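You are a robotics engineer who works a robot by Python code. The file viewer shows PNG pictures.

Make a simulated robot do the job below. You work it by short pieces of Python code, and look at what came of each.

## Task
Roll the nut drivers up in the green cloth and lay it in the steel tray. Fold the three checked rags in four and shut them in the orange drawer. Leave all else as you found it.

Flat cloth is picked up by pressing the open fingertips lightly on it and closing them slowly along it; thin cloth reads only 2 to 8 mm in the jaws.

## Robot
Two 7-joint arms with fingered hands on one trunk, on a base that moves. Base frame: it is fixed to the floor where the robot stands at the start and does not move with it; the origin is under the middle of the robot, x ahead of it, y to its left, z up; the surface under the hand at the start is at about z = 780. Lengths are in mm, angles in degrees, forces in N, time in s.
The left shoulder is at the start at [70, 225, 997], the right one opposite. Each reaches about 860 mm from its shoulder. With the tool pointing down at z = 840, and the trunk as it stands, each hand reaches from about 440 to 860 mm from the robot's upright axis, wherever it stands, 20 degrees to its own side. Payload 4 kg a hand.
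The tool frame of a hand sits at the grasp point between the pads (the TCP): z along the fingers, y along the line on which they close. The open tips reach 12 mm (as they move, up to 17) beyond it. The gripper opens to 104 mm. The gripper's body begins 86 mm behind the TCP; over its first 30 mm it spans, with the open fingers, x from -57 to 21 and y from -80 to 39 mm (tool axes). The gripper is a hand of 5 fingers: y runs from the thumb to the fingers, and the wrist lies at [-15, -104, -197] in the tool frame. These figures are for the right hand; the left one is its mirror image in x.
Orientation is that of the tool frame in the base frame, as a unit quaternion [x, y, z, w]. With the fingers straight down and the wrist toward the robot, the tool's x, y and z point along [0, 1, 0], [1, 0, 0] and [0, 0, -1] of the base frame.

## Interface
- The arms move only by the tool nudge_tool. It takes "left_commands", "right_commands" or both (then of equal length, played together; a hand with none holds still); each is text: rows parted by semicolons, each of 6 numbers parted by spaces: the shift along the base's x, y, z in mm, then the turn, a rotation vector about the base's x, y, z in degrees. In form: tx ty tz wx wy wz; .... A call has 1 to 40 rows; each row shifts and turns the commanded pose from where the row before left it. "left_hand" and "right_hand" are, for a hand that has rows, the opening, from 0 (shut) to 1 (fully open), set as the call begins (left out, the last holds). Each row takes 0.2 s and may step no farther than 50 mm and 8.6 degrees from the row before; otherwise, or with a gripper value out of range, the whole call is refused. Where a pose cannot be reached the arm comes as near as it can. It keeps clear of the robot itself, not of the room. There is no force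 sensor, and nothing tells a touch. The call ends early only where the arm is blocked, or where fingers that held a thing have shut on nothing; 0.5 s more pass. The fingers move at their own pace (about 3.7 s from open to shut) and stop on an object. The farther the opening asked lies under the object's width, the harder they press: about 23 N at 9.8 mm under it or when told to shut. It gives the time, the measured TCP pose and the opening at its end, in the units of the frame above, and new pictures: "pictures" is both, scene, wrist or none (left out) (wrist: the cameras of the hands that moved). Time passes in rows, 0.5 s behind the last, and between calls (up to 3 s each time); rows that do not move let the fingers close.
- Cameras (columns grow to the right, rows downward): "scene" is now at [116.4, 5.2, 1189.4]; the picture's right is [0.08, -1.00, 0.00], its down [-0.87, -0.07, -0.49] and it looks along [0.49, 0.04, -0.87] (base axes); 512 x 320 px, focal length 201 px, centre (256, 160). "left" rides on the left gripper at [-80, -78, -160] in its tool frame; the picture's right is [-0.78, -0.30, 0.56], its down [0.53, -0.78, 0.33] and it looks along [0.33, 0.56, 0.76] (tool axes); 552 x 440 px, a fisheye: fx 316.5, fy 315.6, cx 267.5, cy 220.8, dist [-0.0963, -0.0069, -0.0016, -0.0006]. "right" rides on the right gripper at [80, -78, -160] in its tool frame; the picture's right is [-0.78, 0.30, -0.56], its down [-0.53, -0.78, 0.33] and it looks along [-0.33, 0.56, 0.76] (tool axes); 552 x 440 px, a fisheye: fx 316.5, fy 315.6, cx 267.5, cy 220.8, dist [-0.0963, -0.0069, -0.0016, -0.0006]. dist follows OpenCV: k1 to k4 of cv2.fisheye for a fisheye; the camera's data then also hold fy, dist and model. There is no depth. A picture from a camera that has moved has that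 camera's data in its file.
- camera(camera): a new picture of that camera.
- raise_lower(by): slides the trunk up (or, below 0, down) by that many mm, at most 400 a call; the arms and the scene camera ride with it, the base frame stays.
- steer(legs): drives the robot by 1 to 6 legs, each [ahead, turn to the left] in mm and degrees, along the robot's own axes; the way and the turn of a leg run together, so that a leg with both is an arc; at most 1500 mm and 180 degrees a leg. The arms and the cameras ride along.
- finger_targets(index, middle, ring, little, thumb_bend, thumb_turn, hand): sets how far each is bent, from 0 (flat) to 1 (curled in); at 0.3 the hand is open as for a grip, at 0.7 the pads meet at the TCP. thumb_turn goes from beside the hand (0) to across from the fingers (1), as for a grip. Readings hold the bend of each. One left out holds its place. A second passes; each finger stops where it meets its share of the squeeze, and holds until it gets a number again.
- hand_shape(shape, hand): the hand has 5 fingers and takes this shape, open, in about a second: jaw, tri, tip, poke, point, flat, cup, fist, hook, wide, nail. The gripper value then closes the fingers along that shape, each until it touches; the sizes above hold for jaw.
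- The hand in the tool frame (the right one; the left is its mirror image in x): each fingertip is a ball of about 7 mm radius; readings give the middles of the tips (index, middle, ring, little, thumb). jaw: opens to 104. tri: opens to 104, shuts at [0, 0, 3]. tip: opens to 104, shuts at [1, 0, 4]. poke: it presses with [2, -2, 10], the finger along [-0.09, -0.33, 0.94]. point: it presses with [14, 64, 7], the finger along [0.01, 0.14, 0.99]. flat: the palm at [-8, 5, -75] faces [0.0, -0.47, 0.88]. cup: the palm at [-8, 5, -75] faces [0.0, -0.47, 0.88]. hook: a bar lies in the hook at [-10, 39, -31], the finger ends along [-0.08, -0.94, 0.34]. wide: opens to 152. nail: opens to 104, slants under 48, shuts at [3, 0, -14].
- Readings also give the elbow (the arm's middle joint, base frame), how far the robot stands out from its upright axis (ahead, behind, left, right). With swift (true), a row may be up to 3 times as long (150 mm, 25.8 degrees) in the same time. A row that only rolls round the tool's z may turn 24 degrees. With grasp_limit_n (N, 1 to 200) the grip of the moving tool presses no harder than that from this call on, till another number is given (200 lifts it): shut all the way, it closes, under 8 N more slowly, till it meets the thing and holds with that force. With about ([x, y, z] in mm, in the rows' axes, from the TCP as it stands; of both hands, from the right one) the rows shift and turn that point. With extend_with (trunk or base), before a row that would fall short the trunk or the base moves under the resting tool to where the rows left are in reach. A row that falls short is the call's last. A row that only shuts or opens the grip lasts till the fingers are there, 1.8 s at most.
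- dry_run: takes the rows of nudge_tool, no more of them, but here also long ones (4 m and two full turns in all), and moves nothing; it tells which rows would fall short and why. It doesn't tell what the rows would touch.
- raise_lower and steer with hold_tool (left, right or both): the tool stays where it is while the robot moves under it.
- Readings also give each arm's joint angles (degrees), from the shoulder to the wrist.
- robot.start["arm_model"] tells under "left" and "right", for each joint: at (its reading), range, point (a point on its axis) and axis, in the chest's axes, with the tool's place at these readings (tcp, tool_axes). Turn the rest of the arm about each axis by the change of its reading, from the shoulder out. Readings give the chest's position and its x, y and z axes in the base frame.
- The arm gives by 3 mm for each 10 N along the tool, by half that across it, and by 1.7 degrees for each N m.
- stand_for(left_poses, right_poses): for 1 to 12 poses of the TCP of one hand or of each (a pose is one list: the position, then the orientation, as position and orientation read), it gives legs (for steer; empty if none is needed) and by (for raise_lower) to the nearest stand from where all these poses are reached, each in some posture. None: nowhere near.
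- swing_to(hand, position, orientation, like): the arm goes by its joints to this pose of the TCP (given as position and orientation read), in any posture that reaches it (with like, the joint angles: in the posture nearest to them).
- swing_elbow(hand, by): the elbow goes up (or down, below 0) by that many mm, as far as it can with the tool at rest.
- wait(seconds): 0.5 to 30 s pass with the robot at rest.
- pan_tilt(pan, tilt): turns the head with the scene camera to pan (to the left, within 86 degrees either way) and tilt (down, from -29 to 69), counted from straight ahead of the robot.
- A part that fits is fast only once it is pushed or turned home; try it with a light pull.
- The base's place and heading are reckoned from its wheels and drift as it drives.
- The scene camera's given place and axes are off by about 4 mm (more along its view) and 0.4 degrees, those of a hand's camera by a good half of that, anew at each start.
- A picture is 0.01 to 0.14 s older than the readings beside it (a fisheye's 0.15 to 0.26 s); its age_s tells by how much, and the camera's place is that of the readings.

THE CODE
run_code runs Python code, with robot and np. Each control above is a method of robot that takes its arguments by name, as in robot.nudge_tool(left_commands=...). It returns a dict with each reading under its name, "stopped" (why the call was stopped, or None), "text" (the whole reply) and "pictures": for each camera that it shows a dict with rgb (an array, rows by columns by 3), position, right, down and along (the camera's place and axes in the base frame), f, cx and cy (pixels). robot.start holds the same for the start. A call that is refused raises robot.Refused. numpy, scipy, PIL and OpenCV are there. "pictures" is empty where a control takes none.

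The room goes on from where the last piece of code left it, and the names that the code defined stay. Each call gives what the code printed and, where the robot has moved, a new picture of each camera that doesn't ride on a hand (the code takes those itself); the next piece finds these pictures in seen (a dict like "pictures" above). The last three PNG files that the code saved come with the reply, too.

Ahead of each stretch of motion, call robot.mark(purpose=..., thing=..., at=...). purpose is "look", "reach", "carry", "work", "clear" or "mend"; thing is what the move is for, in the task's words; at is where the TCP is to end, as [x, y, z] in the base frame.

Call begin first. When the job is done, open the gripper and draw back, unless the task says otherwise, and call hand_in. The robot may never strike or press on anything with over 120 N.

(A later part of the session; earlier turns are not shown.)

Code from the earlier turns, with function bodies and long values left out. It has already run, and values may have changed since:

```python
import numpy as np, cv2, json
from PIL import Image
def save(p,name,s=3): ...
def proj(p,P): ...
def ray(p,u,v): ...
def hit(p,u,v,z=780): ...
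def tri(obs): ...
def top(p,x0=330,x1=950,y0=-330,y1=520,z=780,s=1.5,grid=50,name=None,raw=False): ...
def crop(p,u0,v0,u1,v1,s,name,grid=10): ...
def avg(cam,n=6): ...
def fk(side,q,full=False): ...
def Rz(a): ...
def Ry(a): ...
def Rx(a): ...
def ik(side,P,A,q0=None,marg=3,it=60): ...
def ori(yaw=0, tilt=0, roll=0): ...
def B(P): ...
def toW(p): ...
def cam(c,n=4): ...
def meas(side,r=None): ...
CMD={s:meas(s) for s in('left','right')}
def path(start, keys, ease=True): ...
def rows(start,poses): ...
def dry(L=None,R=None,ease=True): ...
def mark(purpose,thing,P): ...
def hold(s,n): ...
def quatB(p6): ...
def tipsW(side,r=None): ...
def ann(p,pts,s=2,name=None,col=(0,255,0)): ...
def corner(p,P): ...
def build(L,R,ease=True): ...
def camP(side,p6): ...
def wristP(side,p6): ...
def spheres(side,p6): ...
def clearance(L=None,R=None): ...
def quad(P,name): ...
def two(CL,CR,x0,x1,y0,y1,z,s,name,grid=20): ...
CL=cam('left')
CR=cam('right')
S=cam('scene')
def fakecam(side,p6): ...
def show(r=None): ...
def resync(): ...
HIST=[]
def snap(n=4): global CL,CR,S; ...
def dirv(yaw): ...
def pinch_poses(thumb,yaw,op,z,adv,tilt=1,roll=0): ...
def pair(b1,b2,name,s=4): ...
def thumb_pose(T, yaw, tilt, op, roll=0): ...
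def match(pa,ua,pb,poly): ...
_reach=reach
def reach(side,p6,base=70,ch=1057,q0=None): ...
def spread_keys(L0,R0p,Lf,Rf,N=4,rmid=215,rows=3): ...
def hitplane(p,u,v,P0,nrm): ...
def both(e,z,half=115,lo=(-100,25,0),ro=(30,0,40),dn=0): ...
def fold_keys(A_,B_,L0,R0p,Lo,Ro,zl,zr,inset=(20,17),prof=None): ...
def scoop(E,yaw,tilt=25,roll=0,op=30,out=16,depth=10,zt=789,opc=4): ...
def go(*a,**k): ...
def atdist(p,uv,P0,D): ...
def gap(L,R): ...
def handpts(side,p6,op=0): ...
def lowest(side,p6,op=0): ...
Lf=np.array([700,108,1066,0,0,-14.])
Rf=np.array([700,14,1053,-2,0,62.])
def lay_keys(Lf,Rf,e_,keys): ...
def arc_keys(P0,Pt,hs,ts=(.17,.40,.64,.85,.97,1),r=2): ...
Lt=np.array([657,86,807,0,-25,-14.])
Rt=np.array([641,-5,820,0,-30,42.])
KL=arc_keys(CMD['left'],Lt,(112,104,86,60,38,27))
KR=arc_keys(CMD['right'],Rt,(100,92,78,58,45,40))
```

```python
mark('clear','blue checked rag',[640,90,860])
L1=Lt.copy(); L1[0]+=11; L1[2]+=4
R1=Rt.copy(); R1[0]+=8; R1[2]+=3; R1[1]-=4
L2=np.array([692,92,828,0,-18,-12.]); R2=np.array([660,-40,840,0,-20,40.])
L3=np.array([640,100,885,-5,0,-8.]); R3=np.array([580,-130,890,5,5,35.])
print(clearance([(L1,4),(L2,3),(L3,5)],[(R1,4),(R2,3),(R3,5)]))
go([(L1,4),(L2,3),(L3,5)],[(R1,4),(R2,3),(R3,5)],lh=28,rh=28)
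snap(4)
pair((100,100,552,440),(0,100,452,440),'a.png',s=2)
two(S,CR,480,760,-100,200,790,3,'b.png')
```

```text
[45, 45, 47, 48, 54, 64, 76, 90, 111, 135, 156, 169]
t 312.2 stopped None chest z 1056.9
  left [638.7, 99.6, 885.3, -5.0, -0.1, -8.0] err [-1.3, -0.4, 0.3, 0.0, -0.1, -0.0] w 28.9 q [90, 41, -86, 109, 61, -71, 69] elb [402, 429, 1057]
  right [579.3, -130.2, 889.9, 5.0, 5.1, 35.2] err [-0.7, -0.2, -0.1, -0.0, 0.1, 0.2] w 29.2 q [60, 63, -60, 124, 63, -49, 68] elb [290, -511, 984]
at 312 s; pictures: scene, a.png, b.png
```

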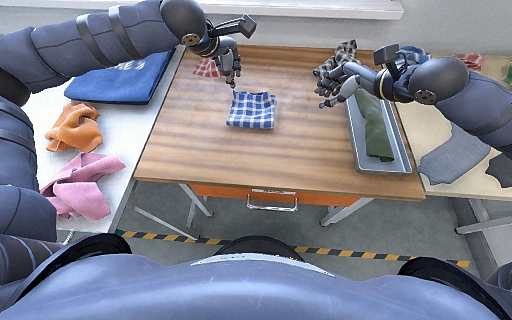

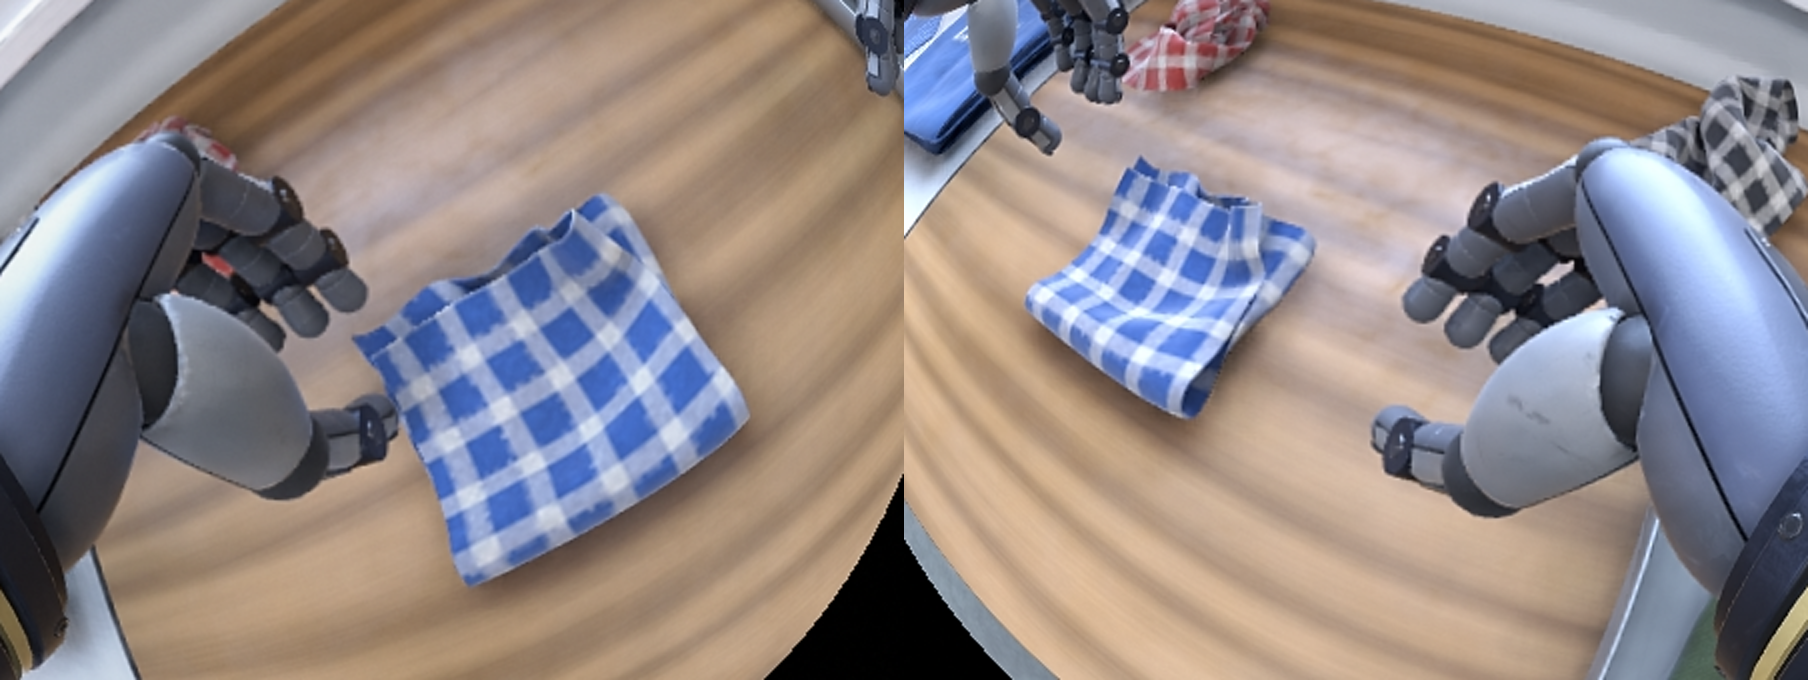

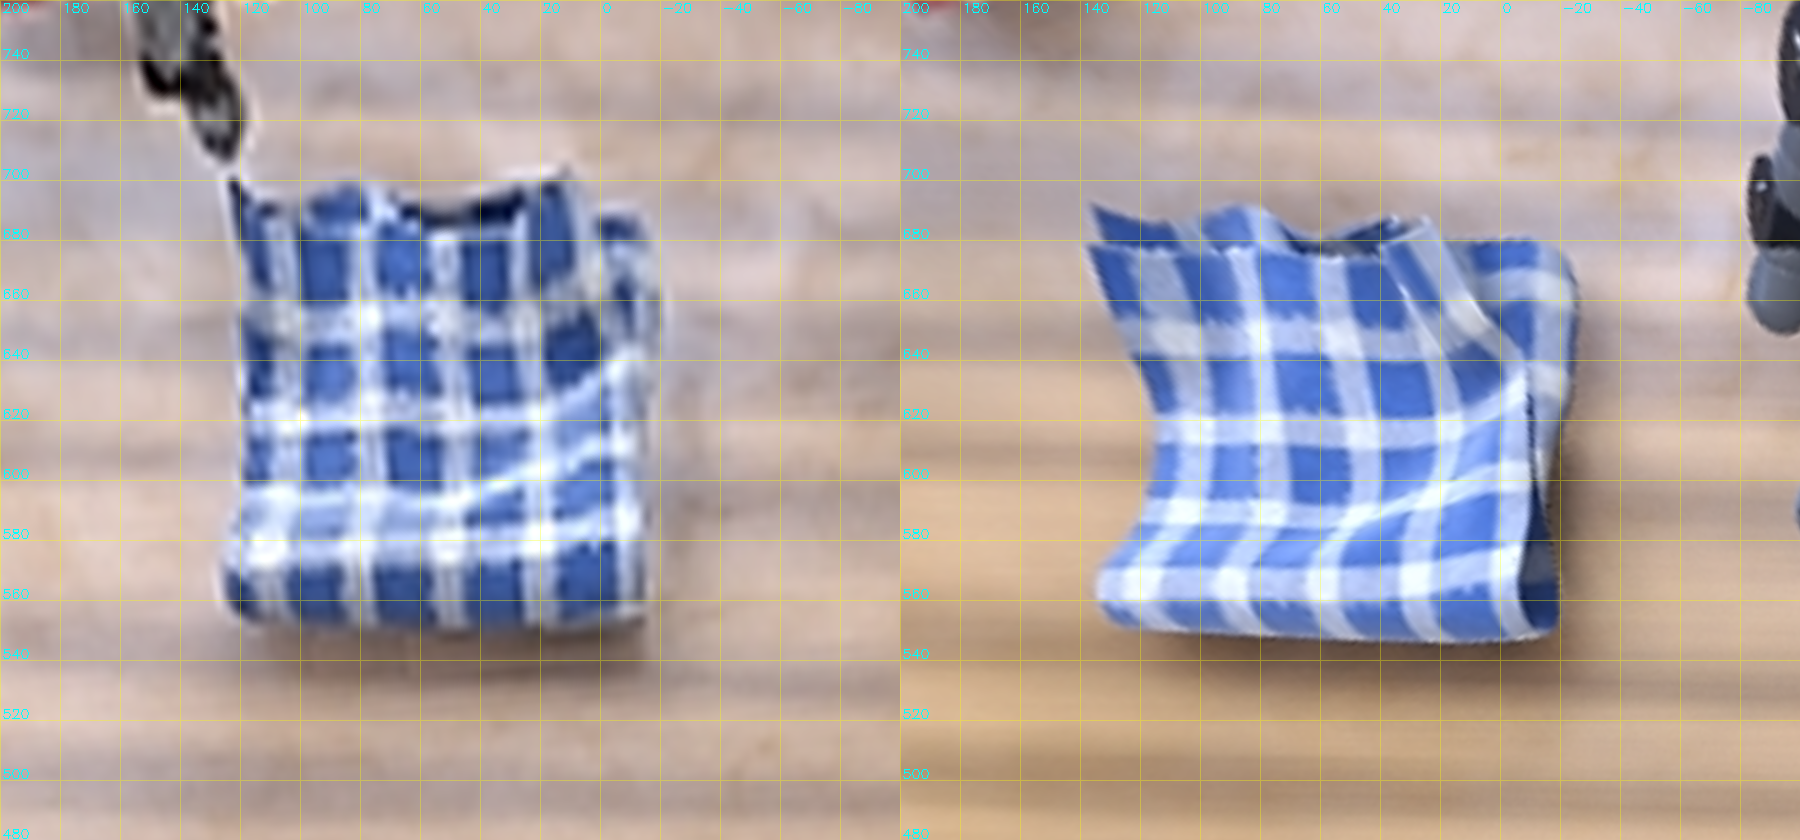

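```python
print([round(h[0]) for h in HIST][-22:])
def H(t): return min(HIST,key=lambda h:abs(h[0]-t))
hA=H(253.3)[1]; hB=H(265.3)[2]; hC=H(306.2)[1]
a=crop(hA,360,195,470,325,6,None,10); b=crop(hB,5,300,115,430,6,None,10); c=crop(hC,400,310,530,440,6,None,10)
Image.fromarray(np.hstack([a,b,c])).save('a.png')
crop(S,180,175,380,235,8,'b.png',10)
print(hA['position'],hB['position'],hC['position'])
```

```text
[253, 256, 257, 260, 262, 264, 265, 270, 272, 274, 278, 281, 283, 284, 288, 291, 295, 298, 301, 306, 309, 312]
[ 353.60524792  171.96318979 1013.4       ] [ 387.40288723 -231.0854668  1058.        ] [ 430.19033386   69.0794952  1071.5       ]
at 312 s; pictures: b.png
```

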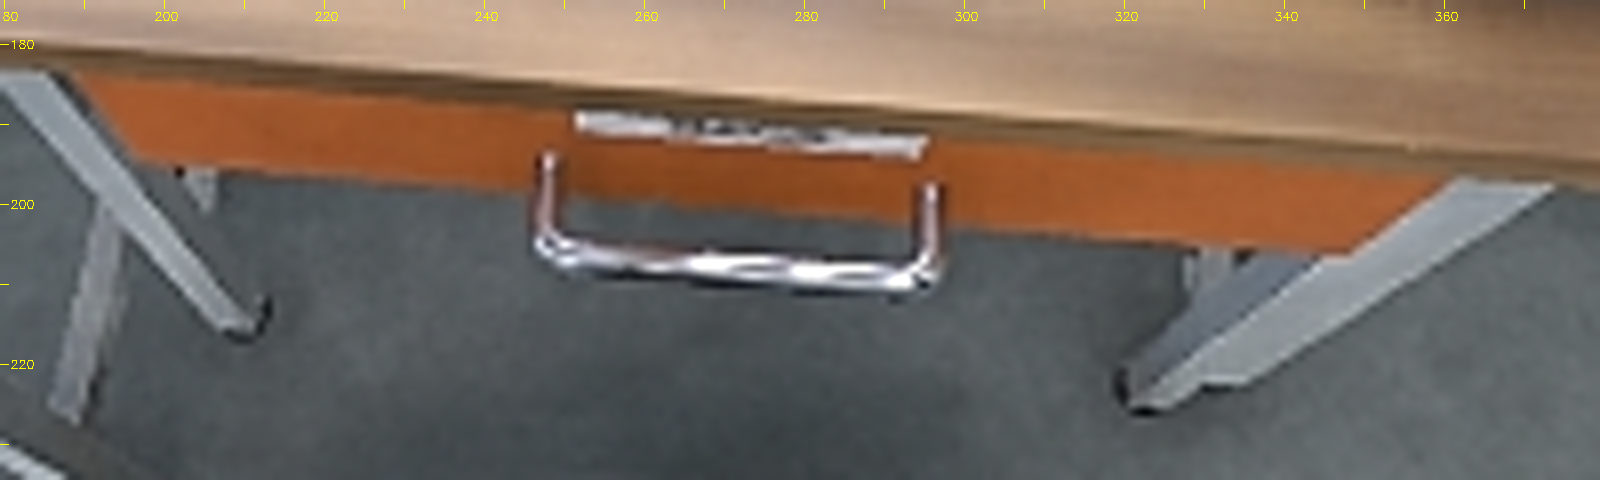

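```python
a=crop(hA,360,195,470,325,5,None,10); b=crop(hB,5,300,115,430,5,None,10); c=crop(hC,400,310,530,440,5,None,10)
Image.fromarray(np.hstack([a,b,c])).save('c.png')
```

```text
at 312 s; pictures: c.png
```

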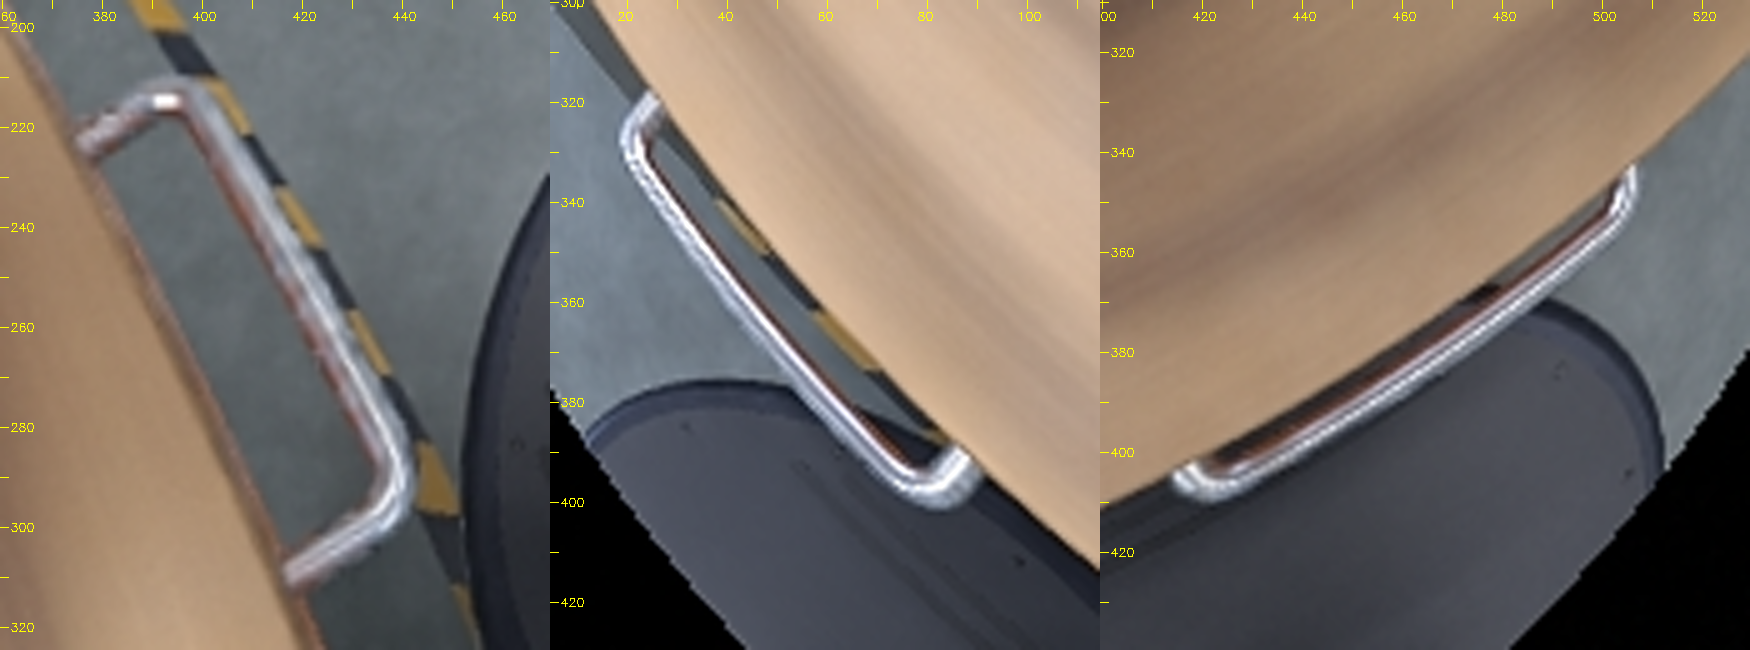

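```python
HL=tri([(hA,439,295),(hB,20.5,327),(hC,420.5,407.5),(S,248,206)]); HR=tri([(hA,394,213),(hB,82,398),(hC,504.5,351),(S,295.5,209)])
print(HL,HR)
z=(HL[0][2]+HR[0][2])/2
print(hit(S,248,193.5,z),hit(S,296,197.5,z))
uf=hit(S,248,193.5,z)[0]
for uv in [(196,194.5),(348,206),(189,183.5),(360,196.5),(252,188.5),(295,194)]:
    print(uv,hitplane(S,*uv,[uf,0,0],np.array([1,0,0.])).round())
for o in [(0,25,35),(10,25,35),(0,35,35),(0,15,35),(10,30,40)]:
    p=(342,-20,z-3)+o
    P,r=handpts('right',p,30)
    print(o,'max u',(P[:,0]+r).max().round(), 'max u above 745',max([q[0]+rr for q,rr in zip(P,r) if q[2]+rr>745]).round(), reach('right',p), reach('right',(150,)+p[1:],q0=reach('right',p)[1]))
    print(P[:9].round().tolist())
```

```text
(array([348.1,  41.1, 690.2]), array([0.2, 3. , 1.8, 1.5])) (array([348. , -93.7, 689.3]), array([1.6, 3.9, 2.4, 4.1]))
[386.59191649  45.11869576 689.75      ] [385.67933385 -94.33031643 689.75      ]
(196, 194.5) [387. 211. 643.]
(348, 206) [ 387. -259.  647.]
(189, 183.5) [387. 207. 734.]
(360, 196.5) [ 387. -257.  734.]
(252, 188.5) [387.  33. 732.]
(295, 194) [387. -87. 715.]
(0, 25, 35) max u 383.0 max u above 745 375.0 (np.float64(0.0), [-7.0, 45.0, -73.0, 133.0, -61.0, -50.0, 109.0], [115.0, -447.0, 813.0]) (np.float64(0.0), [-31.0, 46.0, -87.0, 127.0, -102.0, -62.0, 123.0], [15.0, -448.0, 847.0])
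[[362.0, -13.0, 696.0], [366.0, -27.0, 687.0], [369.0, -42.0, 682.0], [371.0, -61.0, 684.0], [322.0, -18.0, 675.0], [365.0, -32.0, 735.0], [369.0, -48.0, 725.0], [373.0, -66.0, 717.0], [370.0, -86.0, 714.0]]
(10, 25, 35) max u 391.0 max u above 745 376.0 (np.float64(0.1), [-8.0, 49.0, -66.0, 134.0, -53.0, -36.0, 105.0], [115.0, -464.0, 830.0]) (np.float64(0.0), [-38.0, 50.0, -75.0, 130.0, -103.0, -45.0, 125.0], [6.0, -467.0, 876.0])
[[360.0, -9.0, 696.0], [367.0, -22.0, 687.0], [373.0, -37.0, 682.0], [377.0, -56.0, 684.0], [322.0, -22.0, 675.0], [366.0, -28.0, 735.0], [374.0, -43.0, 725.0], [380.0, -59.0, 717.0], [381.0, -80.0, 714.0]]
(0, 35, 35) max u 378.0 max u above 745 366.0 (np.float64(0.0), [-13.0, 44.0, -69.0, 128.0, -80.0, -47.0, 118.0], [90.0, -440.0, 811.0]) (np.float64(0.0), [-33.0, 44.0, -84.0, 120.0, -115.0, -64.0, 129.0], [5.0, -440.0, 845.0])
[[360.0, -13.0, 700.0], [366.0, -27.0, 692.0], [370.0, -42.0, 687.0], [371.0, -61.0, 689.0], [325.0, -18.0, 672.0], [356.0, -32.0, 738.0], [362.0, -48.0, 729.0], [367.0, -66.0, 722.0], [365.0, -86.0, 718.0]]
(0, 15, 35) max u 388.0 max u above 745 366.0 (np.float64(0.2), [-0.0, 46.0, -75.0, 138.0, -42.0, -56.0, 104.0], [144.0, -451.0, 815.0]) (np.float64(0.0), [-27.0, 47.0, -90.0, 133.0, -87.0, -63.0, 117.0], [29.0, -453.0, 845.0])
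[[363.0, -13.0, 693.0], [366.0, -27.0, 683.0], [368.0, -42.0, 678.0], [370.0, -61.0, 679.0], [320.0, -18.0, 678.0], [373.0, -32.0, 731.0], [376.0, -48.0, 720.0], [378.0, -66.0, 711.0], [375.0, -86.0, 708.0]]
(10, 30, 40) max u 392.0 max u above 745 373.0 (np.float64(0.0), [-20.0, 46.0, -52.0, 129.0, -70.0, -21.0, 117.0], [68.0, -453.0, 828.0]) (np.float64(0.0), [-48.0, 48.0, -61.0, 126.0, -124.0, -37.0, 145.0], [-25.0, -460.0, 894.0])
[[359.0, -10.0, 698.0], [367.0, -22.0, 689.0], [374.0, -35.0, 683.0], [379.0, -54.0, 684.0], [323.0, -21.0, 673.0], [363.0, -31.0, 736.0], [372.0, -45.0, 725.0], [380.0, -61.0, 716.0], [382.0, -81.0, 711.0]]
at 312 s; pictures: none, as the robot has not moved
```

```python
def tabclear(side,ps,op=26,drawer_u=387):
    # least distance of the hand to the table top slab and to the drawer front
    out=[]
    for p6 in ps:
        P,r=handpts(side,p6,op); m=1e9
        for lo,hi in [((373,-390,752),(955,335,780)),((drawer_u,-260,645),(drawer_u+16,210,748))]:
            d=np.linalg.norm(np.maximum(0,np.maximum(np.array(lo)-P,P-np.array(hi))),axis=1)-r; m=min(m,d.min())
        out.append(int(m))
    return out
G=np.array([345,-14,679,-5,18,28.])
KR=[(np.array([450,-10,860,22,-15,28.]),5),(np.array([335,25,815,25,-20,25.]),4),(np.array([305,20,755,12,0,26.]),3),(np.array([335,-10,720,-3,18,28.]),3),(G,3),(np.r_[145,G[1:]],8)]
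ps,kw,mxs=build(None,KR)
print(tabclear('right',ps['right'])); print(robot.dry_run(**kw)['text'])
q=None
for p6 in ps['right'][::2]:
    e,q,el=reach('right',p6,q0=q); print(p6.round(),e,q,el)
```

```text
[85, 80, 75, 68, 61, 55, 48, 40, 31, 21, 13, 8, 7, 3, 9, 10, 7, 2, -1, -1, 2, 4, 4, 9, 23, 39, 61, 88, 115, 142, 165, 183, 193]
right hand would fall short: row 12, 13, 14, 15, 16, 17, 18, 26, 27, 28, 29, 30, 31, 32, 33 (row 12: joint 4 at its end (1 is at the shoulder); short by 4.0 mm and 1.0 degrees; no clear posture reaches the last pose from here; it does with the base -100.0 mm ahead and 0.0 to the left; it does with the tool turned by [7.0, 11.0, 8.0] degrees about the base axes; with extend_with the robot looks for a place from which the rows are in reach)
right fingertips at the last pose, as now bent (base frame): [[162.0, 31.0, 684.0], [167.0, 17.0, 678.0], [172.0, 1.0, 673.0], [176.0, -17.0, 677.0], [123.0, 19.0, 669.0]]
[ 566. -116.  887.    7.    3.   34.] 0.0 [61.0, 61.0, -60.0, 125.0, 64.0, -53.0, 68.0] [299.0, -505.0, 981.0]
[524. -70. 878.  14.  -5.  32.] 0.1 [65.0, 53.0, -63.0, 126.0, 69.0, -63.0, 68.0] [336.0, -478.0, 975.0]
[474. -25. 866.  20. -13.  29.] 0.1 [68.0, 44.0, -66.0, 128.0, 71.0, -72.0, 72.0] [376.0, -440.0, 970.0]
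[426.   0. 853.  23. -16.  27.] 0.0 [68.0, 38.0, -70.0, 132.0, 69.0, -77.0, 79.0] [394.0, -414.0, 962.0]
[373.  18. 836.  24. -19.  26.] 0.0 [67.0, 33.0, -74.0, 137.0, 65.0, -81.0, 87.0] [407.0, -388.0, 950.0]
[335.  25. 815.  25. -20.  25.] 0.1 [64.0, 30.0, -78.0, 141.0, 59.0, -83.0, 93.0] [409.0, -372.0, 933.0]
[314.  24. 785.  20. -12.  25.] 28.1 [41.0, 24.0, -69.0, 141.0, 41.0, -95.0, 84.0] [349.0, -343.0, 830.0]
[305.  20. 755.  12.   0.  26.] 50.3 [-5.0, 11.0, -57.0, 141.0, -9.0, -91.0, 52.0] [124.0, -273.0, 730.0]
[318.   5. 737.   3.  11.  27.] 30.6 [-38.0, 14.0, -46.0, 141.0, -35.0, -48.0, 50.0] [-50.0, -289.0, 794.0]
[335. -10. 720.  -3.  18.  28.] 6.6 [-44.0, 13.0, -40.0, 141.0, -38.0, -39.0, 52.0] [-73.0, -288.0, 812.0]
[342. -13. 695.  -4.  18.  28.] 0.0 [-43.0, 13.0, -38.0, 138.0, -37.0, -37.0, 54.0] [-68.0, -289.0, 808.0]
[345. -14. 679.  -5.  18.  28.] 0.0 [-43.0, 13.0, -36.0, 135.0, -37.0, -35.0, 56.0] [-68.0, -286.0, 807.0]
[326. -14. 679.  -5.  18.  28.] 0.0 [-47.0, 12.0, -36.0, 136.0, -41.0, -32.0, 57.0] [-87.0, -284.0, 824.0]
[280. -14. 679.  -5.  18.  28.] 0.0 [-59.0, 10.0, -35.0, 136.0, -52.0, -22.0, 61.0] [-133.0, -272.0, 876.0]
[224. -14. 679.  -5.  18.  28.] 0.2 [-63.0, 20.0, -43.0, 134.0, -85.0, -28.0, 95.0] [-133.0, -327.0, 900.0]
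[173. -14. 679.  -5.  18.  28.] 0.0 [-63.0, 28.0, -52.0, 130.0, -100.0, -39.0, 111.0] [-121.0, -366.0, 910.0]
[145. -14. 679.  -5.  18.  28.] 0.0 [-63.0, 31.0, -56.0, 128.0, -106.0, -44.0, 117.0] [-116.0, -379.0, 914.0]
at 312 s; pictures: scene
```

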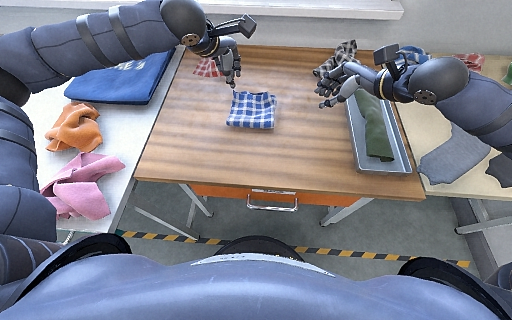

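```python
for base in (-50,-80):
  print('base',base)
  q=None; o=[]
  for p6 in ps['right'][8::3]:
    e,q,el=reach('right',p6,base=base,q0=q); o.append((e,q[3]))
  print(o)
  for s,p in [('left',(790,265,793,-10,10,0)),('left',(790,265,793,-45,20,0)),('right',(790,-170,795,0,15,0)),('right',(830,-220,810,0,20,0)),('left',(560,25,1170,-92,10,-5)),('right',(560,5,932,62,0,50)),('left',(300,60,930,-70,0,0)),('left',(290,100,680,-70,0,0)),('left',(290,-100,680,-70,0,0)),('right',(290,-130,680,70,0,0))]:
    print(s,p,reach(s,p,base=base)[:2])
```

```text
base -50
[(np.float64(0.1), 115.0), (np.float64(0.1), 124.0), (np.float64(0.0), 137.0), (np.float64(0.0), 136.0), (np.float64(0.0), 129.0), (np.float64(0.0), 127.0), (np.float64(0.1), 132.0), (np.float64(0.0), 136.0), (np.float64(0.0), 135.0)]
left (790, 265, 793, -10, 10, 0) (np.float64(6.0), [82.0, 8.0, -76.0, 5.0, 96.0, -37.0, -26.0])
left (790, 265, 793, -45, 20, 0) (np.float64(72.4), [78.0, 9.0, -67.0, 5.0, 135.0, -63.0, -88.0])
right (790, -170, 795, 0, 15, 0) (np.float64(0.2), [76.0, 11.0, -72.0, 31.0, 45.0, -38.0, 31.0])
right (830, -220, 810, 0, 20, 0) (np.float64(10.0), [81.0, 0.0, -73.0, 5.0, 76.0, -23.0, -2.0])
left (560, 25, 1170, -92, 10, -5) (np.float64(20.1), [115.0, -1.0, -67.0, 10.0, 122.0, -105.0, -59.0])
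right (560, 5, 932, 62, 0, 50) (np.float64(0.1), [85.0, 4.0, -64.0, 22.0, 124.0, -94.0, -24.0])
left (300, 60, 930, -70, 0, 0) (np.float64(0.0), [96.0, 51.0, -80.0, 137.0, 92.0, -62.0, 19.0])
left (290, 100, 680, -70, 0, 0) (np.float64(0.0), [70.0, 56.0, -108.0, 130.0, 47.0, -36.0, 17.0])
left (290, -100, 680, -70, 0, 0) (np.float64(0.0), [71.0, 17.0, -107.0, 115.0, 38.0, -50.0, 45.0])
right (290, -130, 680, 70, 0, 0) (np.float64(0.0), [48.0, 63.0, -83.0, 130.0, 56.0, -42.0, -1.0])
base -80
[(np.float64(0.0), 108.0), (np.float64(0.1), 118.0), (np.float64(0.0), 132.0), (np.float64(0.0), 132.0), (np.float64(0.0), 126.0), (np.float64(0.0), 124.0), (np.float64(0.1), 130.0), (np.float64(0.0), 135.0), (np.float64(0.0), 136.0)]
left (790, 265, 793, -10, 10, 0) (np.float64(421.3), [83.0, -9.0, -67.0, 5.0, 113.0, -42.0, -57.0])
left (790, 265, 793, -45, 20, 0) (np.float64(211.3), [88.0, -4.0, -61.0, 5.0, 131.0, -69.0, -103.0])
right (790, -170, 795, 0, 15, 0) (np.float64(54.5), [81.0, 3.0, -90.0, 12.0, 72.0, -28.0, 21.0])
right (830, -220, 810, 0, 20, 0) (np.float64(300.7), [78.0, -7.0, -94.0, 5.0, 119.0, -25.0, -26.0])
left (560, 25, 1170, -92, 10, -5) (np.float64(45.9), [120.0, -16.0, -70.0, 5.0, 121.0, -112.0, -76.0])
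right (560, 5, 932, 62, 0, 50) (np.float64(22.9), [92.0, -11.0, -67.0, 5.0, 125.0, -103.0, -39.0])
left (300, 60, 930, -70, 0, 0) (np.float64(0.0), [95.0, 50.0, -81.0, 131.0, 93.0, -62.0, 14.0])
left (290, 100, 680, -70, 0, 0) (np.float64(0.0), [72.0, 54.0, -107.0, 125.0, 54.0, -34.0, 12.0])
left (290, -100, 680, -70, 0, 0) (np.float64(0.3), [72.0, 17.0, -106.0, 110.0, 43.0, -46.0, 40.0])
right (290, -130, 680, 70, 0, 0) (np.float64(0.0), [50.0, 61.0, -82.0, 125.0, 62.0, -42.0, -6.0])
at 312 s; pictures: none, as the robot has not moved
```

```python
S_old=S
mark('reach','orange drawer handle',G[:3])
last=robot.steer(legs=[[-100,0]])
resync(); show(); print(last['robot x, y, heading'])
snap(4)
two(S_old,S,330,950,-400,350,780,1.2,'a.png')
print(proj(S,np.array([348,41,690.])),proj(S,np.array([348,-94,690.])))
crop(S,200,130,360,200,9,'b.png',10)
```

```text
t 313.6 stopped None chest z 1056.9
  left [538.4, 98.7, 885.7, -5.0, -0.2, -8.2] err [0.0, 0.0, 0.0, 0.0, 0.0, 0.0] w 28.9 q [90, 41, -86, 109, 61, -71, 69] elb [301, 428, 1057]
  right [478.7, -130.9, 890.1, 5.0, 5.1, 35.2] err [0.0, 0.0, 0.0, 0.0, 0.0, 0.0] w 29.2 q [60, 63, -60, 124, 63, -49, 68] elb [190, -512, 983]
[-27.8, -9.0, 14.3]
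[251.07562207 174.41907322] [295.26480313 177.63861466]
at 314 s; pictures: scene, a.png, b.png
```

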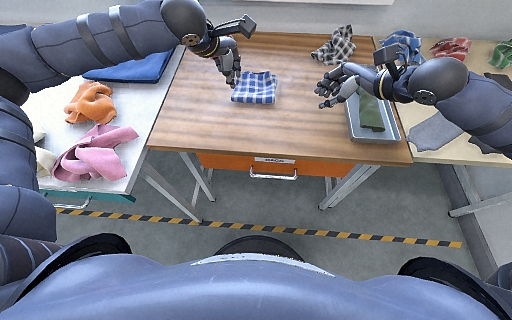

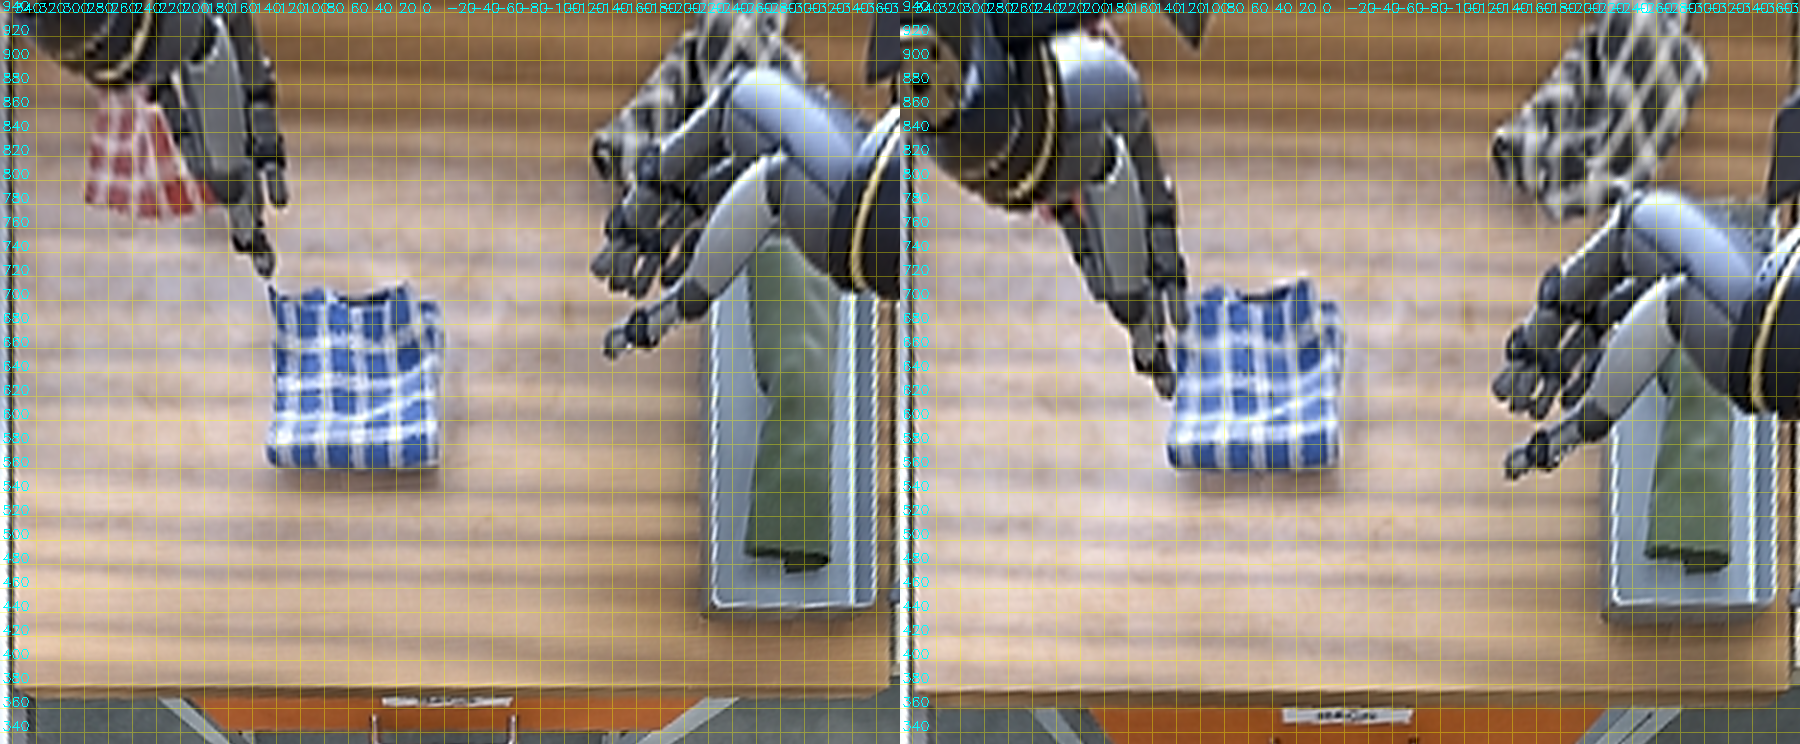

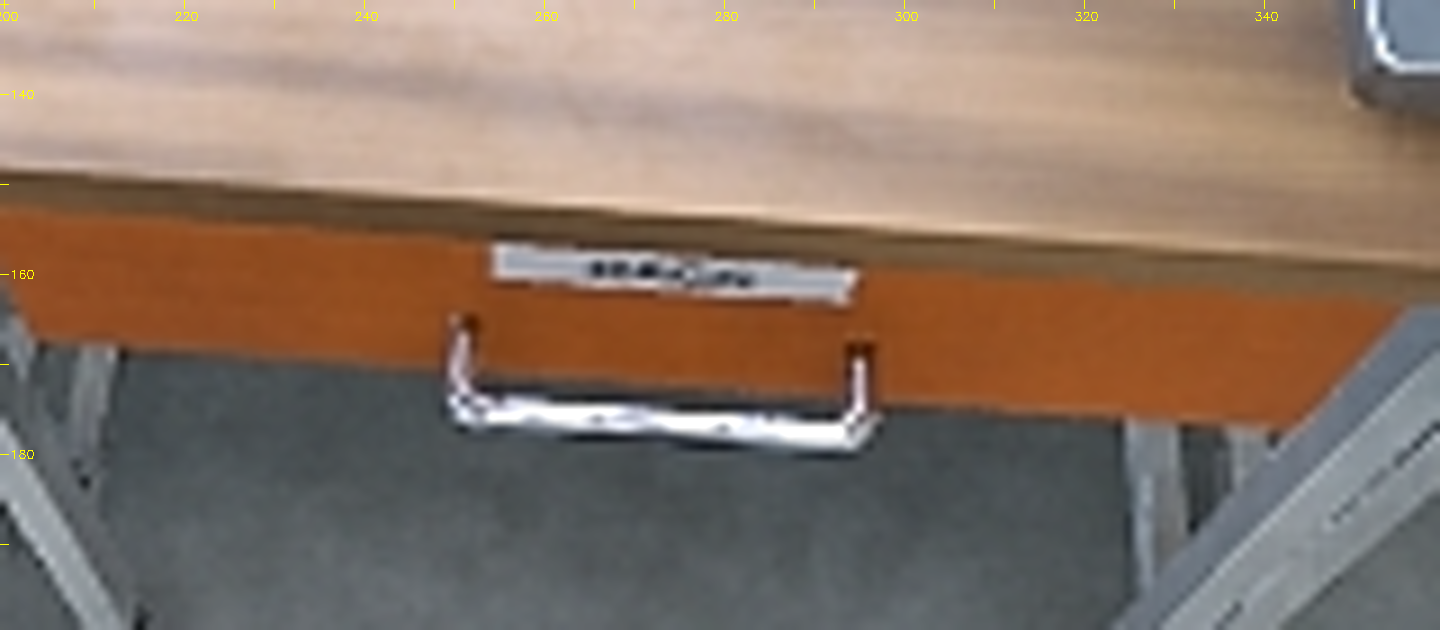

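```python
def reach(side,p6,base=-30,ch=1057,q0=None): return _reach(side,p6,base,ch,q0)
G=np.array([343,-16,680,-6,22,28.])
KR=[(np.array([390,-70,860,20,-8,30.]),4),(np.array([322,-15,815,22,-8,26.]),3),(np.array([305,-5,760,12,8,26.]),3),(np.array([326,-12,722,-4,24,28.]),3)]
ps,kw,mxs=build(None,KR+[(G,3),(np.r_[140,G[1:]],8)])
print(tabclear('right',ps['right'])); print(robot.dry_run(**kw)['text']); print(clearance(None,KR))
q=None
for p6 in ps['right'][::2]:
    e,q,el=reach('right',p6,q0=q); print(p6.round(),e,q,el)
```

```text
[85, 79, 71, 64, 56, 48, 37, 28, 21, 17, 19, 13, 14, 15, 16, 14, 11, 8, 6, 11, 9, 14, 25, 43, 66, 94, 122, 149, 172, 190, 201]
right hand would fall short: row 13 (row 13: joint 4 at its end (1 is at the shoulder); short by 6.0 mm and 3.0 degrees; another posture of the arm reaches the last pose; with extend_with the robot looks for a place from which the rows are in reach)
right fingertips at the last pose, as now bent (base frame): [[159.0, 29.0, 687.0], [164.0, 14.0, 680.0], [169.0, -2.0, 676.0], [172.0, -20.0, 680.0], [121.0, 17.0, 669.0]]
[164, 155, 144, 134, 128, 128, 132, 141, 150, 164, 182, 195, 207, 216, 224, 229, 233]
[ 467. -123.  886.    7.    3.   34.] 0.0 [61.0, 62.0, -60.0, 124.0, 66.0, -51.0, 66.0] [193.0, -509.0, 983.0]
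[429. -98. 875.  15.  -4.  32.] 0.0 [64.0, 58.0, -62.0, 125.0, 73.0, -58.0, 61.0] [212.0, -497.0, 982.0]
[390. -70. 860.  20.  -8.  30.] 0.0 [64.0, 54.0, -65.0, 129.0, 72.0, -63.0, 63.0] [231.0, -482.0, 975.0]
[351. -38. 840.  21.  -8.  27.] 0.1 [63.0, 49.0, -69.0, 135.0, 62.0, -67.0, 72.0] [249.0, -462.0, 959.0]
[322. -15. 815.  22.  -8.  26.] 0.0 [60.0, 44.0, -73.0, 138.0, 53.0, -70.0, 79.0] [260.0, -441.0, 939.0]
[310.  -8. 787.  19.  -2.  26.] 3.9 [50.0, 43.0, -74.0, 141.0, 35.0, -71.0, 82.0] [239.0, -437.0, 899.0]
[305.  -5. 760.  12.   8.  26.] 15.3 [24.0, 39.0, -64.0, 141.0, 9.0, -71.0, 75.0] [158.0, -417.0, 815.0]
[313.  -8. 740.   3.  18.  27.] 0.9 [10.0, 37.0, -66.0, 141.0, -22.0, -68.0, 82.0] [95.0, -409.0, 788.0]
[326. -12. 722.  -4.  24.  28.] 0.1 [4.0, 35.0, -67.0, 136.0, -38.0, -65.0, 88.0] [67.0, -399.0, 777.0]
[337. -15. 696.  -5.  23.  28.] 0.0 [4.0, 35.0, -66.0, 131.0, -38.0, -62.0, 92.0] [67.0, -397.0, 776.0]
[343. -16. 680.  -6.  22.  28.] 0.0 [4.0, 34.0, -66.0, 128.0, -38.0, -61.0, 94.0] [68.0, -396.0, 776.0]
[324. -16. 680.  -6.  22.  28.] 0.0 [2.0, 35.0, -67.0, 130.0, -41.0, -62.0, 94.0] [56.0, -399.0, 776.0]
[277. -16. 680.  -6.  22.  28.] 0.0 [-5.0, 36.0, -70.0, 132.0, -50.0, -63.0, 96.0] [25.0, -403.0, 779.0]
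[220. -16. 680.  -6.  22.  28.] 0.1 [-13.0, 37.0, -75.0, 134.0, -62.0, -65.0, 99.0] [-16.0, -408.0, 787.0]
[169. -16. 680.  -6.  22.  28.] 0.0 [-19.0, 38.0, -79.0, 133.0, -73.0, -67.0, 103.0] [-47.0, -412.0, 798.0]
[140. -16. 680.  -6.  22.  28.] 0.0 [-22.0, 38.0, -82.0, 132.0, -79.0, -68.0, 105.0] [-61.0, -413.0, 805.0]
at 314 s; pictures: scene
```

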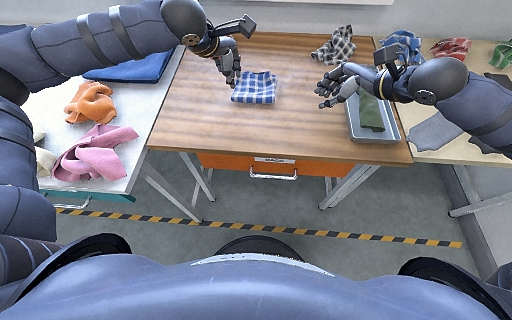

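```python
KR=[(np.array([390,-50,860,20,-8,28.]),4),(np.array([322,15,812,20,-10,24.]),3),(np.array([305,22,752,12,4,22.]),3),(np.array([326,-5,716,-4,22,27.]),3)]
ps,kw,mxs=build(None,KR+[(G,3),(np.r_[140,G[1:]],8)])
print(tabclear('right',ps['right'])); txt=robot.dry_run(**kw)['text']; print(txt); print(clearance(None,KR))
if txt.startswith('every row'):
    go(R=KR,rh=28)
    snap(4)
    bar=[(345,v,690) for v in range(-80,40,20)]
    im=ann(CR,bar,s=3); Image.fromarray(im[300:1320,200:1400].astype(np.uint8)).save('a.png'); print(tipsW('right').round())
```

```text
[85, 79, 72, 65, 57, 48, 36, 26, 20, 16, 13, 9, 12, 14, 15, 13, 11, 8, 7, 10, 9, 14, 25, 43, 66, 94, 122, 149, 172, 190, 201]
every row is in reach
right fingertips at the last pose, as now bent (base frame): [[159.0, 28.0, 687.0], [164.0, 13.0, 680.0], [169.0, -2.0, 675.0], [172.0, -20.0, 680.0], [121.0, 17.0, 669.0]]
[161, 148, 133, 118, 109, 107, 112, 123, 134, 150, 164, 178, 190, 202, 215, 227, 232]
t 317.4 stopped None chest z 1056.7
  left [539.1, 98.7, 885.1, -5.0, -0.2, -8.2] err [0.7, 0.0, -0.6, 0.0, 0.0, 0.0] w 28.9 q [90, 41, -86, 109, 61, -71, 69] elb [301, 428, 1057]
  right [326.6, -5.2, 715.2, -3.9, 22.0, 27.4] err [0.6, -0.2, -0.8, 0.1, -0.0, 0.4] w 29.2 q [35, 37, -97, 135, -33, -82, 110] elb [200, -406, 829]
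[[346.   1. 722.]
 [349. -15. 716.]
 [350. -32. 711.]
 [349. -50. 717.]
 [306.  -2. 705.]]
at 317 s; pictures: scene, a.png
```

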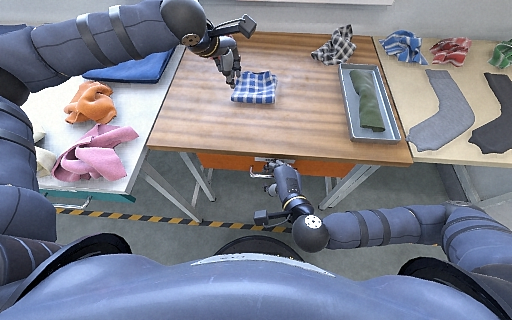

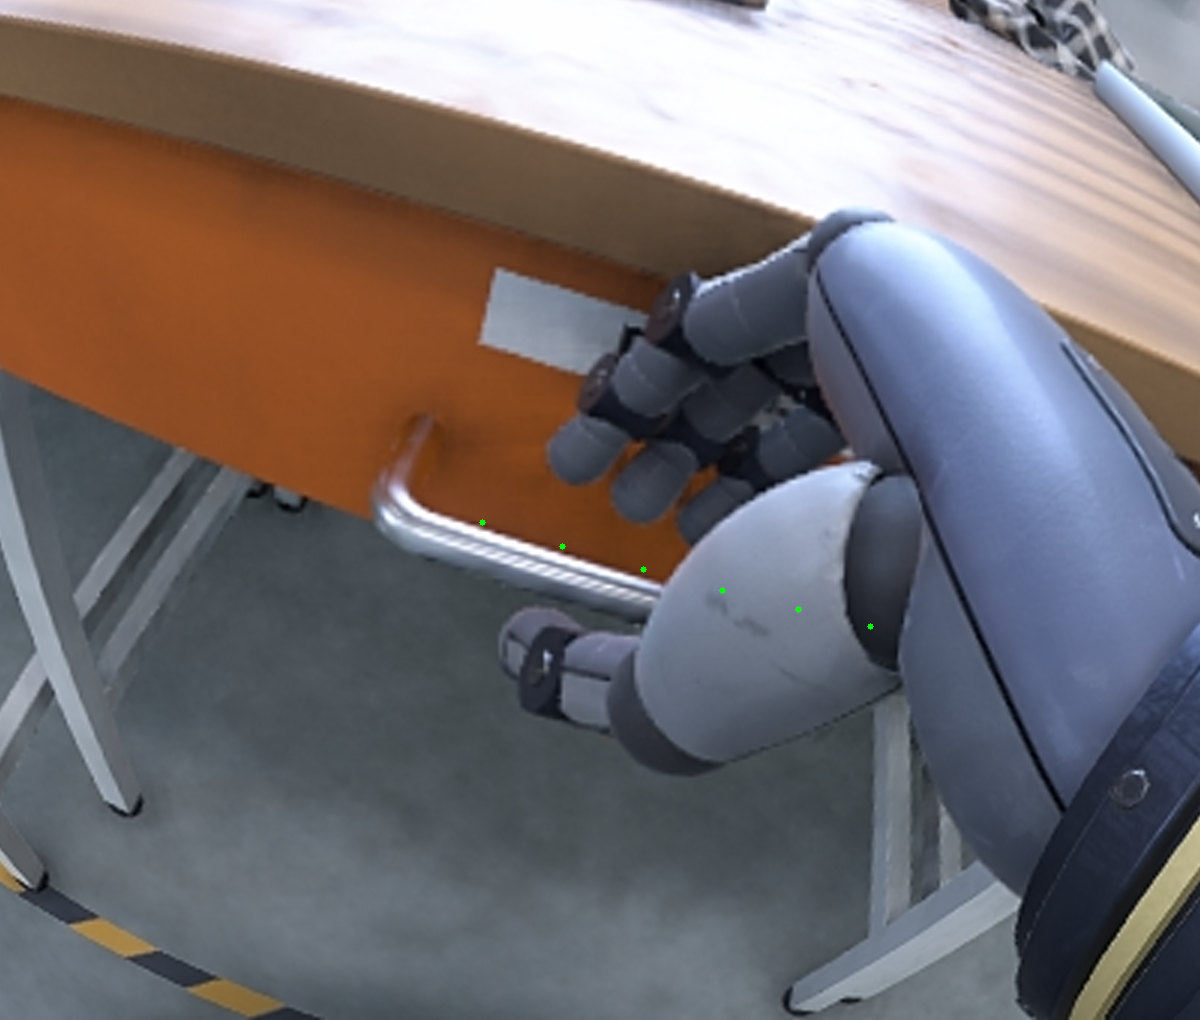

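```python
print(tri([(hA,439,295),(hB,20.5,327),(hC,420.5,407.5),(CR,197.3,270.7)]))
print(match(CR,(246.7,287.3),hA,[(437,288),(399,217)]))
print(match(CR,(246.7,287.3),hC,[(425,406),(465,380.5),(501,354)]))
print(match(CR,(246.7,287.3),hB,[(22,332),(47,365),(76,395)]))
print(hit(CR,208,241,683), CR['position'])
```

```text
(array([346.5,  41.3, 685.4]), array([2.4, 2.8, 2.4, 2.6]))
(array([346.7,   4.2, 679.6]), np.float64(0.7), array([429.13793103, 273.31034483]))
(array([347.9,   3.8, 679. ]), np.float64(0.2), array([445.68965517, 392.81034483]))
(array([341.8,   3.5, 685.3]), np.float64(0.2), array([ 34.06896552, 347.93103448]))
[381.29783264  44.90539321 683.        ] [186.43456623   4.11977114 851.3       ]
at 317 s; pictures: none, as the robot has not moved
```

```python
G=np.array([343,-16,672,-5,25,27.])
Gm=np.array([339,-12,698,-5,25,27.])
print(tabclear('right',[Gm,G],28,383))
go(R=[(Gm,2),(G,3)],quiet=True)
go(R=[(G,5)],rh=0,grasp_limit_n=200)
snap(2); a=crop(CR,150,170,380,380,3,None,0)
mark('work','orange drawer: pull it open',[140,-16,672])
G1=G.copy(); G1[0]-=60
go(R=[(G1,6)])
snap(2); b=crop(CR,150,170,380,380,3,None,0)
Image.fromarray(np.hstack([a,b])).save('a.png')
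```

```text
[3, 5]
t 321.3 stopped None chest z 1056.6
  left [539.4, 98.7, 884.8, -5.0, -0.2, -8.2] err [1.0, 0.0, -0.9, 0.0, 0.0, 0.0] w 28.9 q [90, 41, -86, 109, 61, -71, 69] elb [301, 428, 1057]
  right [344.6, -16.0, 670.4, -4.8, 24.7, 27.0] err [1.6, -0.0, -1.6, 0.2, -0.3, -0.0] w 0.0 q [33, 38, -99, 126, -40, -76, 116] elb [190, -411, 827]
t 323.0 stopped None chest z 1056.5
  left [540.4, 98.9, 884.1, -5.0, -0.2, -8.2] err [2.0, 0.2, -1.6, 0.0, 0.0, 0.0] w 28.9 q [90, 41, -86, 109, 61, -71, 69] elb [301, 428, 1057]
  right [289.1, -15.5, 670.2, -4.3, 24.5, 27.0] err [6.1, 0.5, -1.8, 0.7, -0.5, -0.0] w 0.0 q [28, 38, -103, 130, -48, -81, 116] elb [165, -411, 812]
at 323 s; pictures: scene, a.png
```

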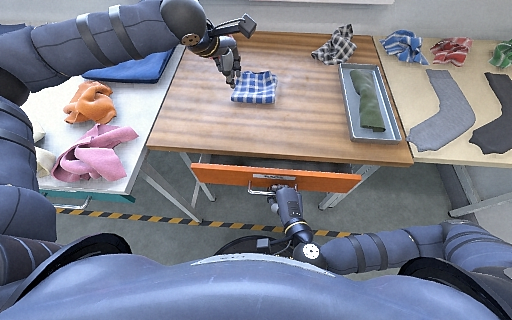

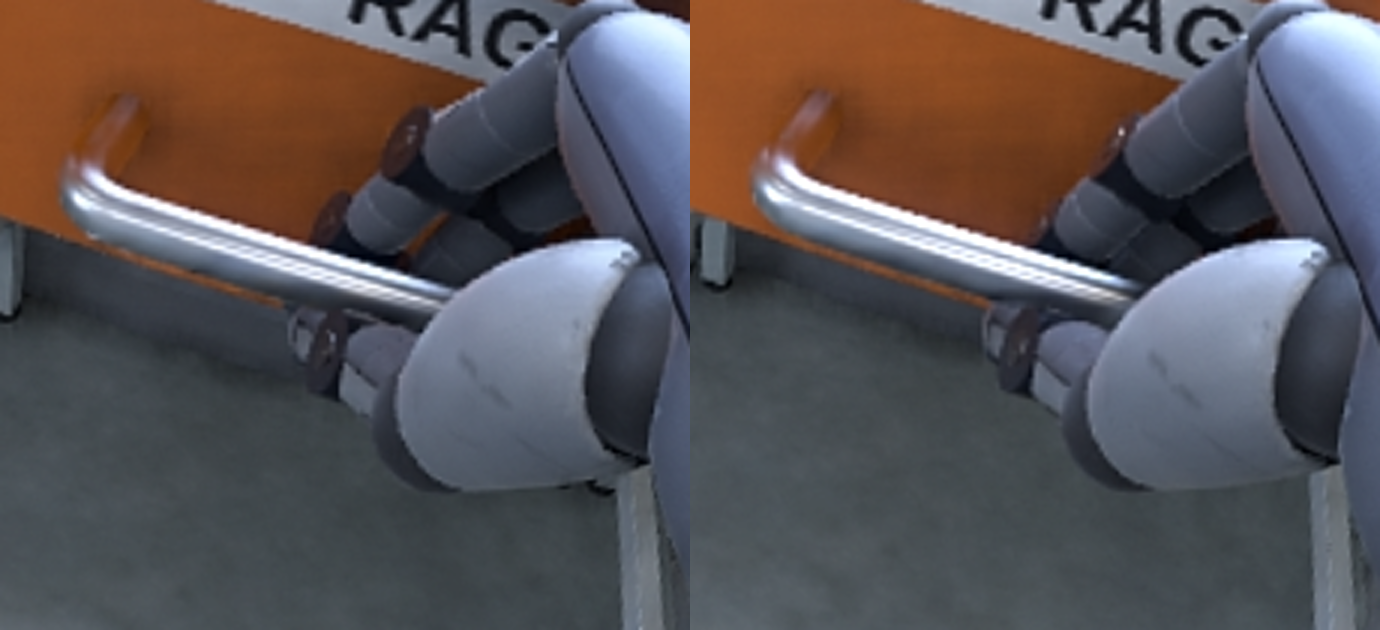

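```python
def drawclear(side,ps,op=26,fu=187):
    out=[]
    for p6 in ps:
        P,r=handpts(side,p6,op); m=1e9
        for lo,hi in [((373,-390,750),(955,335,780)),((fu,-260,640),(fu+18,210,745)),((fu,-258,645),(390,-240,735)),((fu,190,645),(390,208,735)),((fu,-258,635),(600,208,652))]:
            d=np.linalg.norm(np.maximum(0,np.maximum(np.array(lo)-P,P-np.array(hi))),axis=1)-r; m=min(m,d.min())
        out.append(int(m))
    return out
Gf=np.r_[143,G[1:]]
cands={
 'A':[(Gf,4),(np.array([138,-16,712,-5,28,27.]),2),(np.array([120,0,745,40,42,25.]),5),(np.array([140,40,790,72,52,8.]),5),(np.array([260,60,800,70,35,5.]),4),(np.array([330,40,830,50,5,10.]),5)],
 'B':[(Gf,4),(np.array([138,-16,712,-5,28,27.]),2),(np.array([130,-200,705,5,38,30.]),4),(np.array([150,-380,740,15,25,35.]),4),(np.array([260,-430,850,10,5,35.]),4),(np.array([430,-300,900,10,5,30.]),4)],
}
for k,K in cands.items():
    ps,kw,mxs=build(None,K,ease=False); print(k,len(ps['right']),drawclear('right',ps['right'][4:])); print(robot.dry_run(**kw)['text'][:420])
```

```text
A 39 [3, 10, 12, 15, 17, 21, 22, 21, 20, 19, 17, 17, 17, 20, 24, 30, 37, 43, 48, 52, 50, 42, 30, 26, 29, 42, 55, 62, 54, 48, 43, 39, 38, 39, 40]
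every row is in reach
right fingertips at the last pose, as now bent (base frame): [[313.0, 129.0, 828.0], [320.0, 114.0, 825.0], [335.0, 108.0, 825.0], [357.0, 109.0, 835.0], [311.0, 121.0, 830.0]]
B 33 [3, 10, 13, 15, 17, 19, 21, 23, 23, 22, 21, 21, 26, 41, 64, 87, 103, 115, 129, 143, 134, 123, 111, 100, 89, 84, 89, 96, 101]
right hand would fall short: row 18, 19, 20, 21, 23, 24, 25, 26, 27, 28, 31, 32, 33 (row 18: joint 7 at its end (1 is at the shoulder); short by 33.0 mm and 4.0 degrees; another posture of the arm reaches the last pose; with extend_with the robot looks for a place from which the rows are in reach)
right fingertips at the last pose, as now bent (base frame): [[498.0, -180.0, 899.0], [494.0, -194.0, 893.0], [502.0, -20
at 323 s; pictures: scene
```

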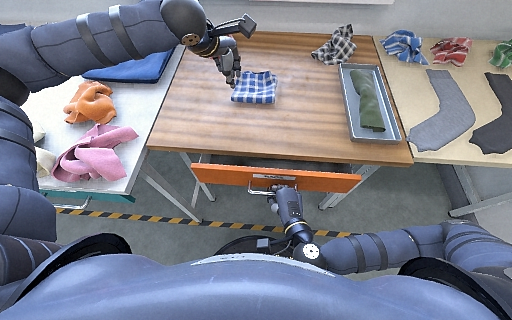

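```python
go(R=[(Gf,9)])
snap(4)
crop(S,160,130,420,290,5,'a.png',10)
Image.fromarray(cv2.resize(CL['rgb'].astype(np.uint8),None,fx=2,fy=2,interpolation=cv2.INTER_CUBIC)).save('b.png')
```

```text
t 325.3 stopped None chest z 1056.4
  left [540.3, 99.0, 884.1, -5.0, -0.2, -8.2] err [1.9, 0.3, -1.6, 0.0, 0.0, 0.0] w 28.9 q [90, 41, -86, 109, 61, -71, 69] elb [301, 428, 1057]
  right [148.9, -15.0, 669.5, -4.3, 24.6, 26.9] err [5.9, 1.0, -2.5, 0.7, -0.4, -0.1] w 0.0 q [12, 34, -117, 130, -70, -94, 114] elb [92, -393, 776]
at 325 s; pictures: scene, a.png, b.png
```

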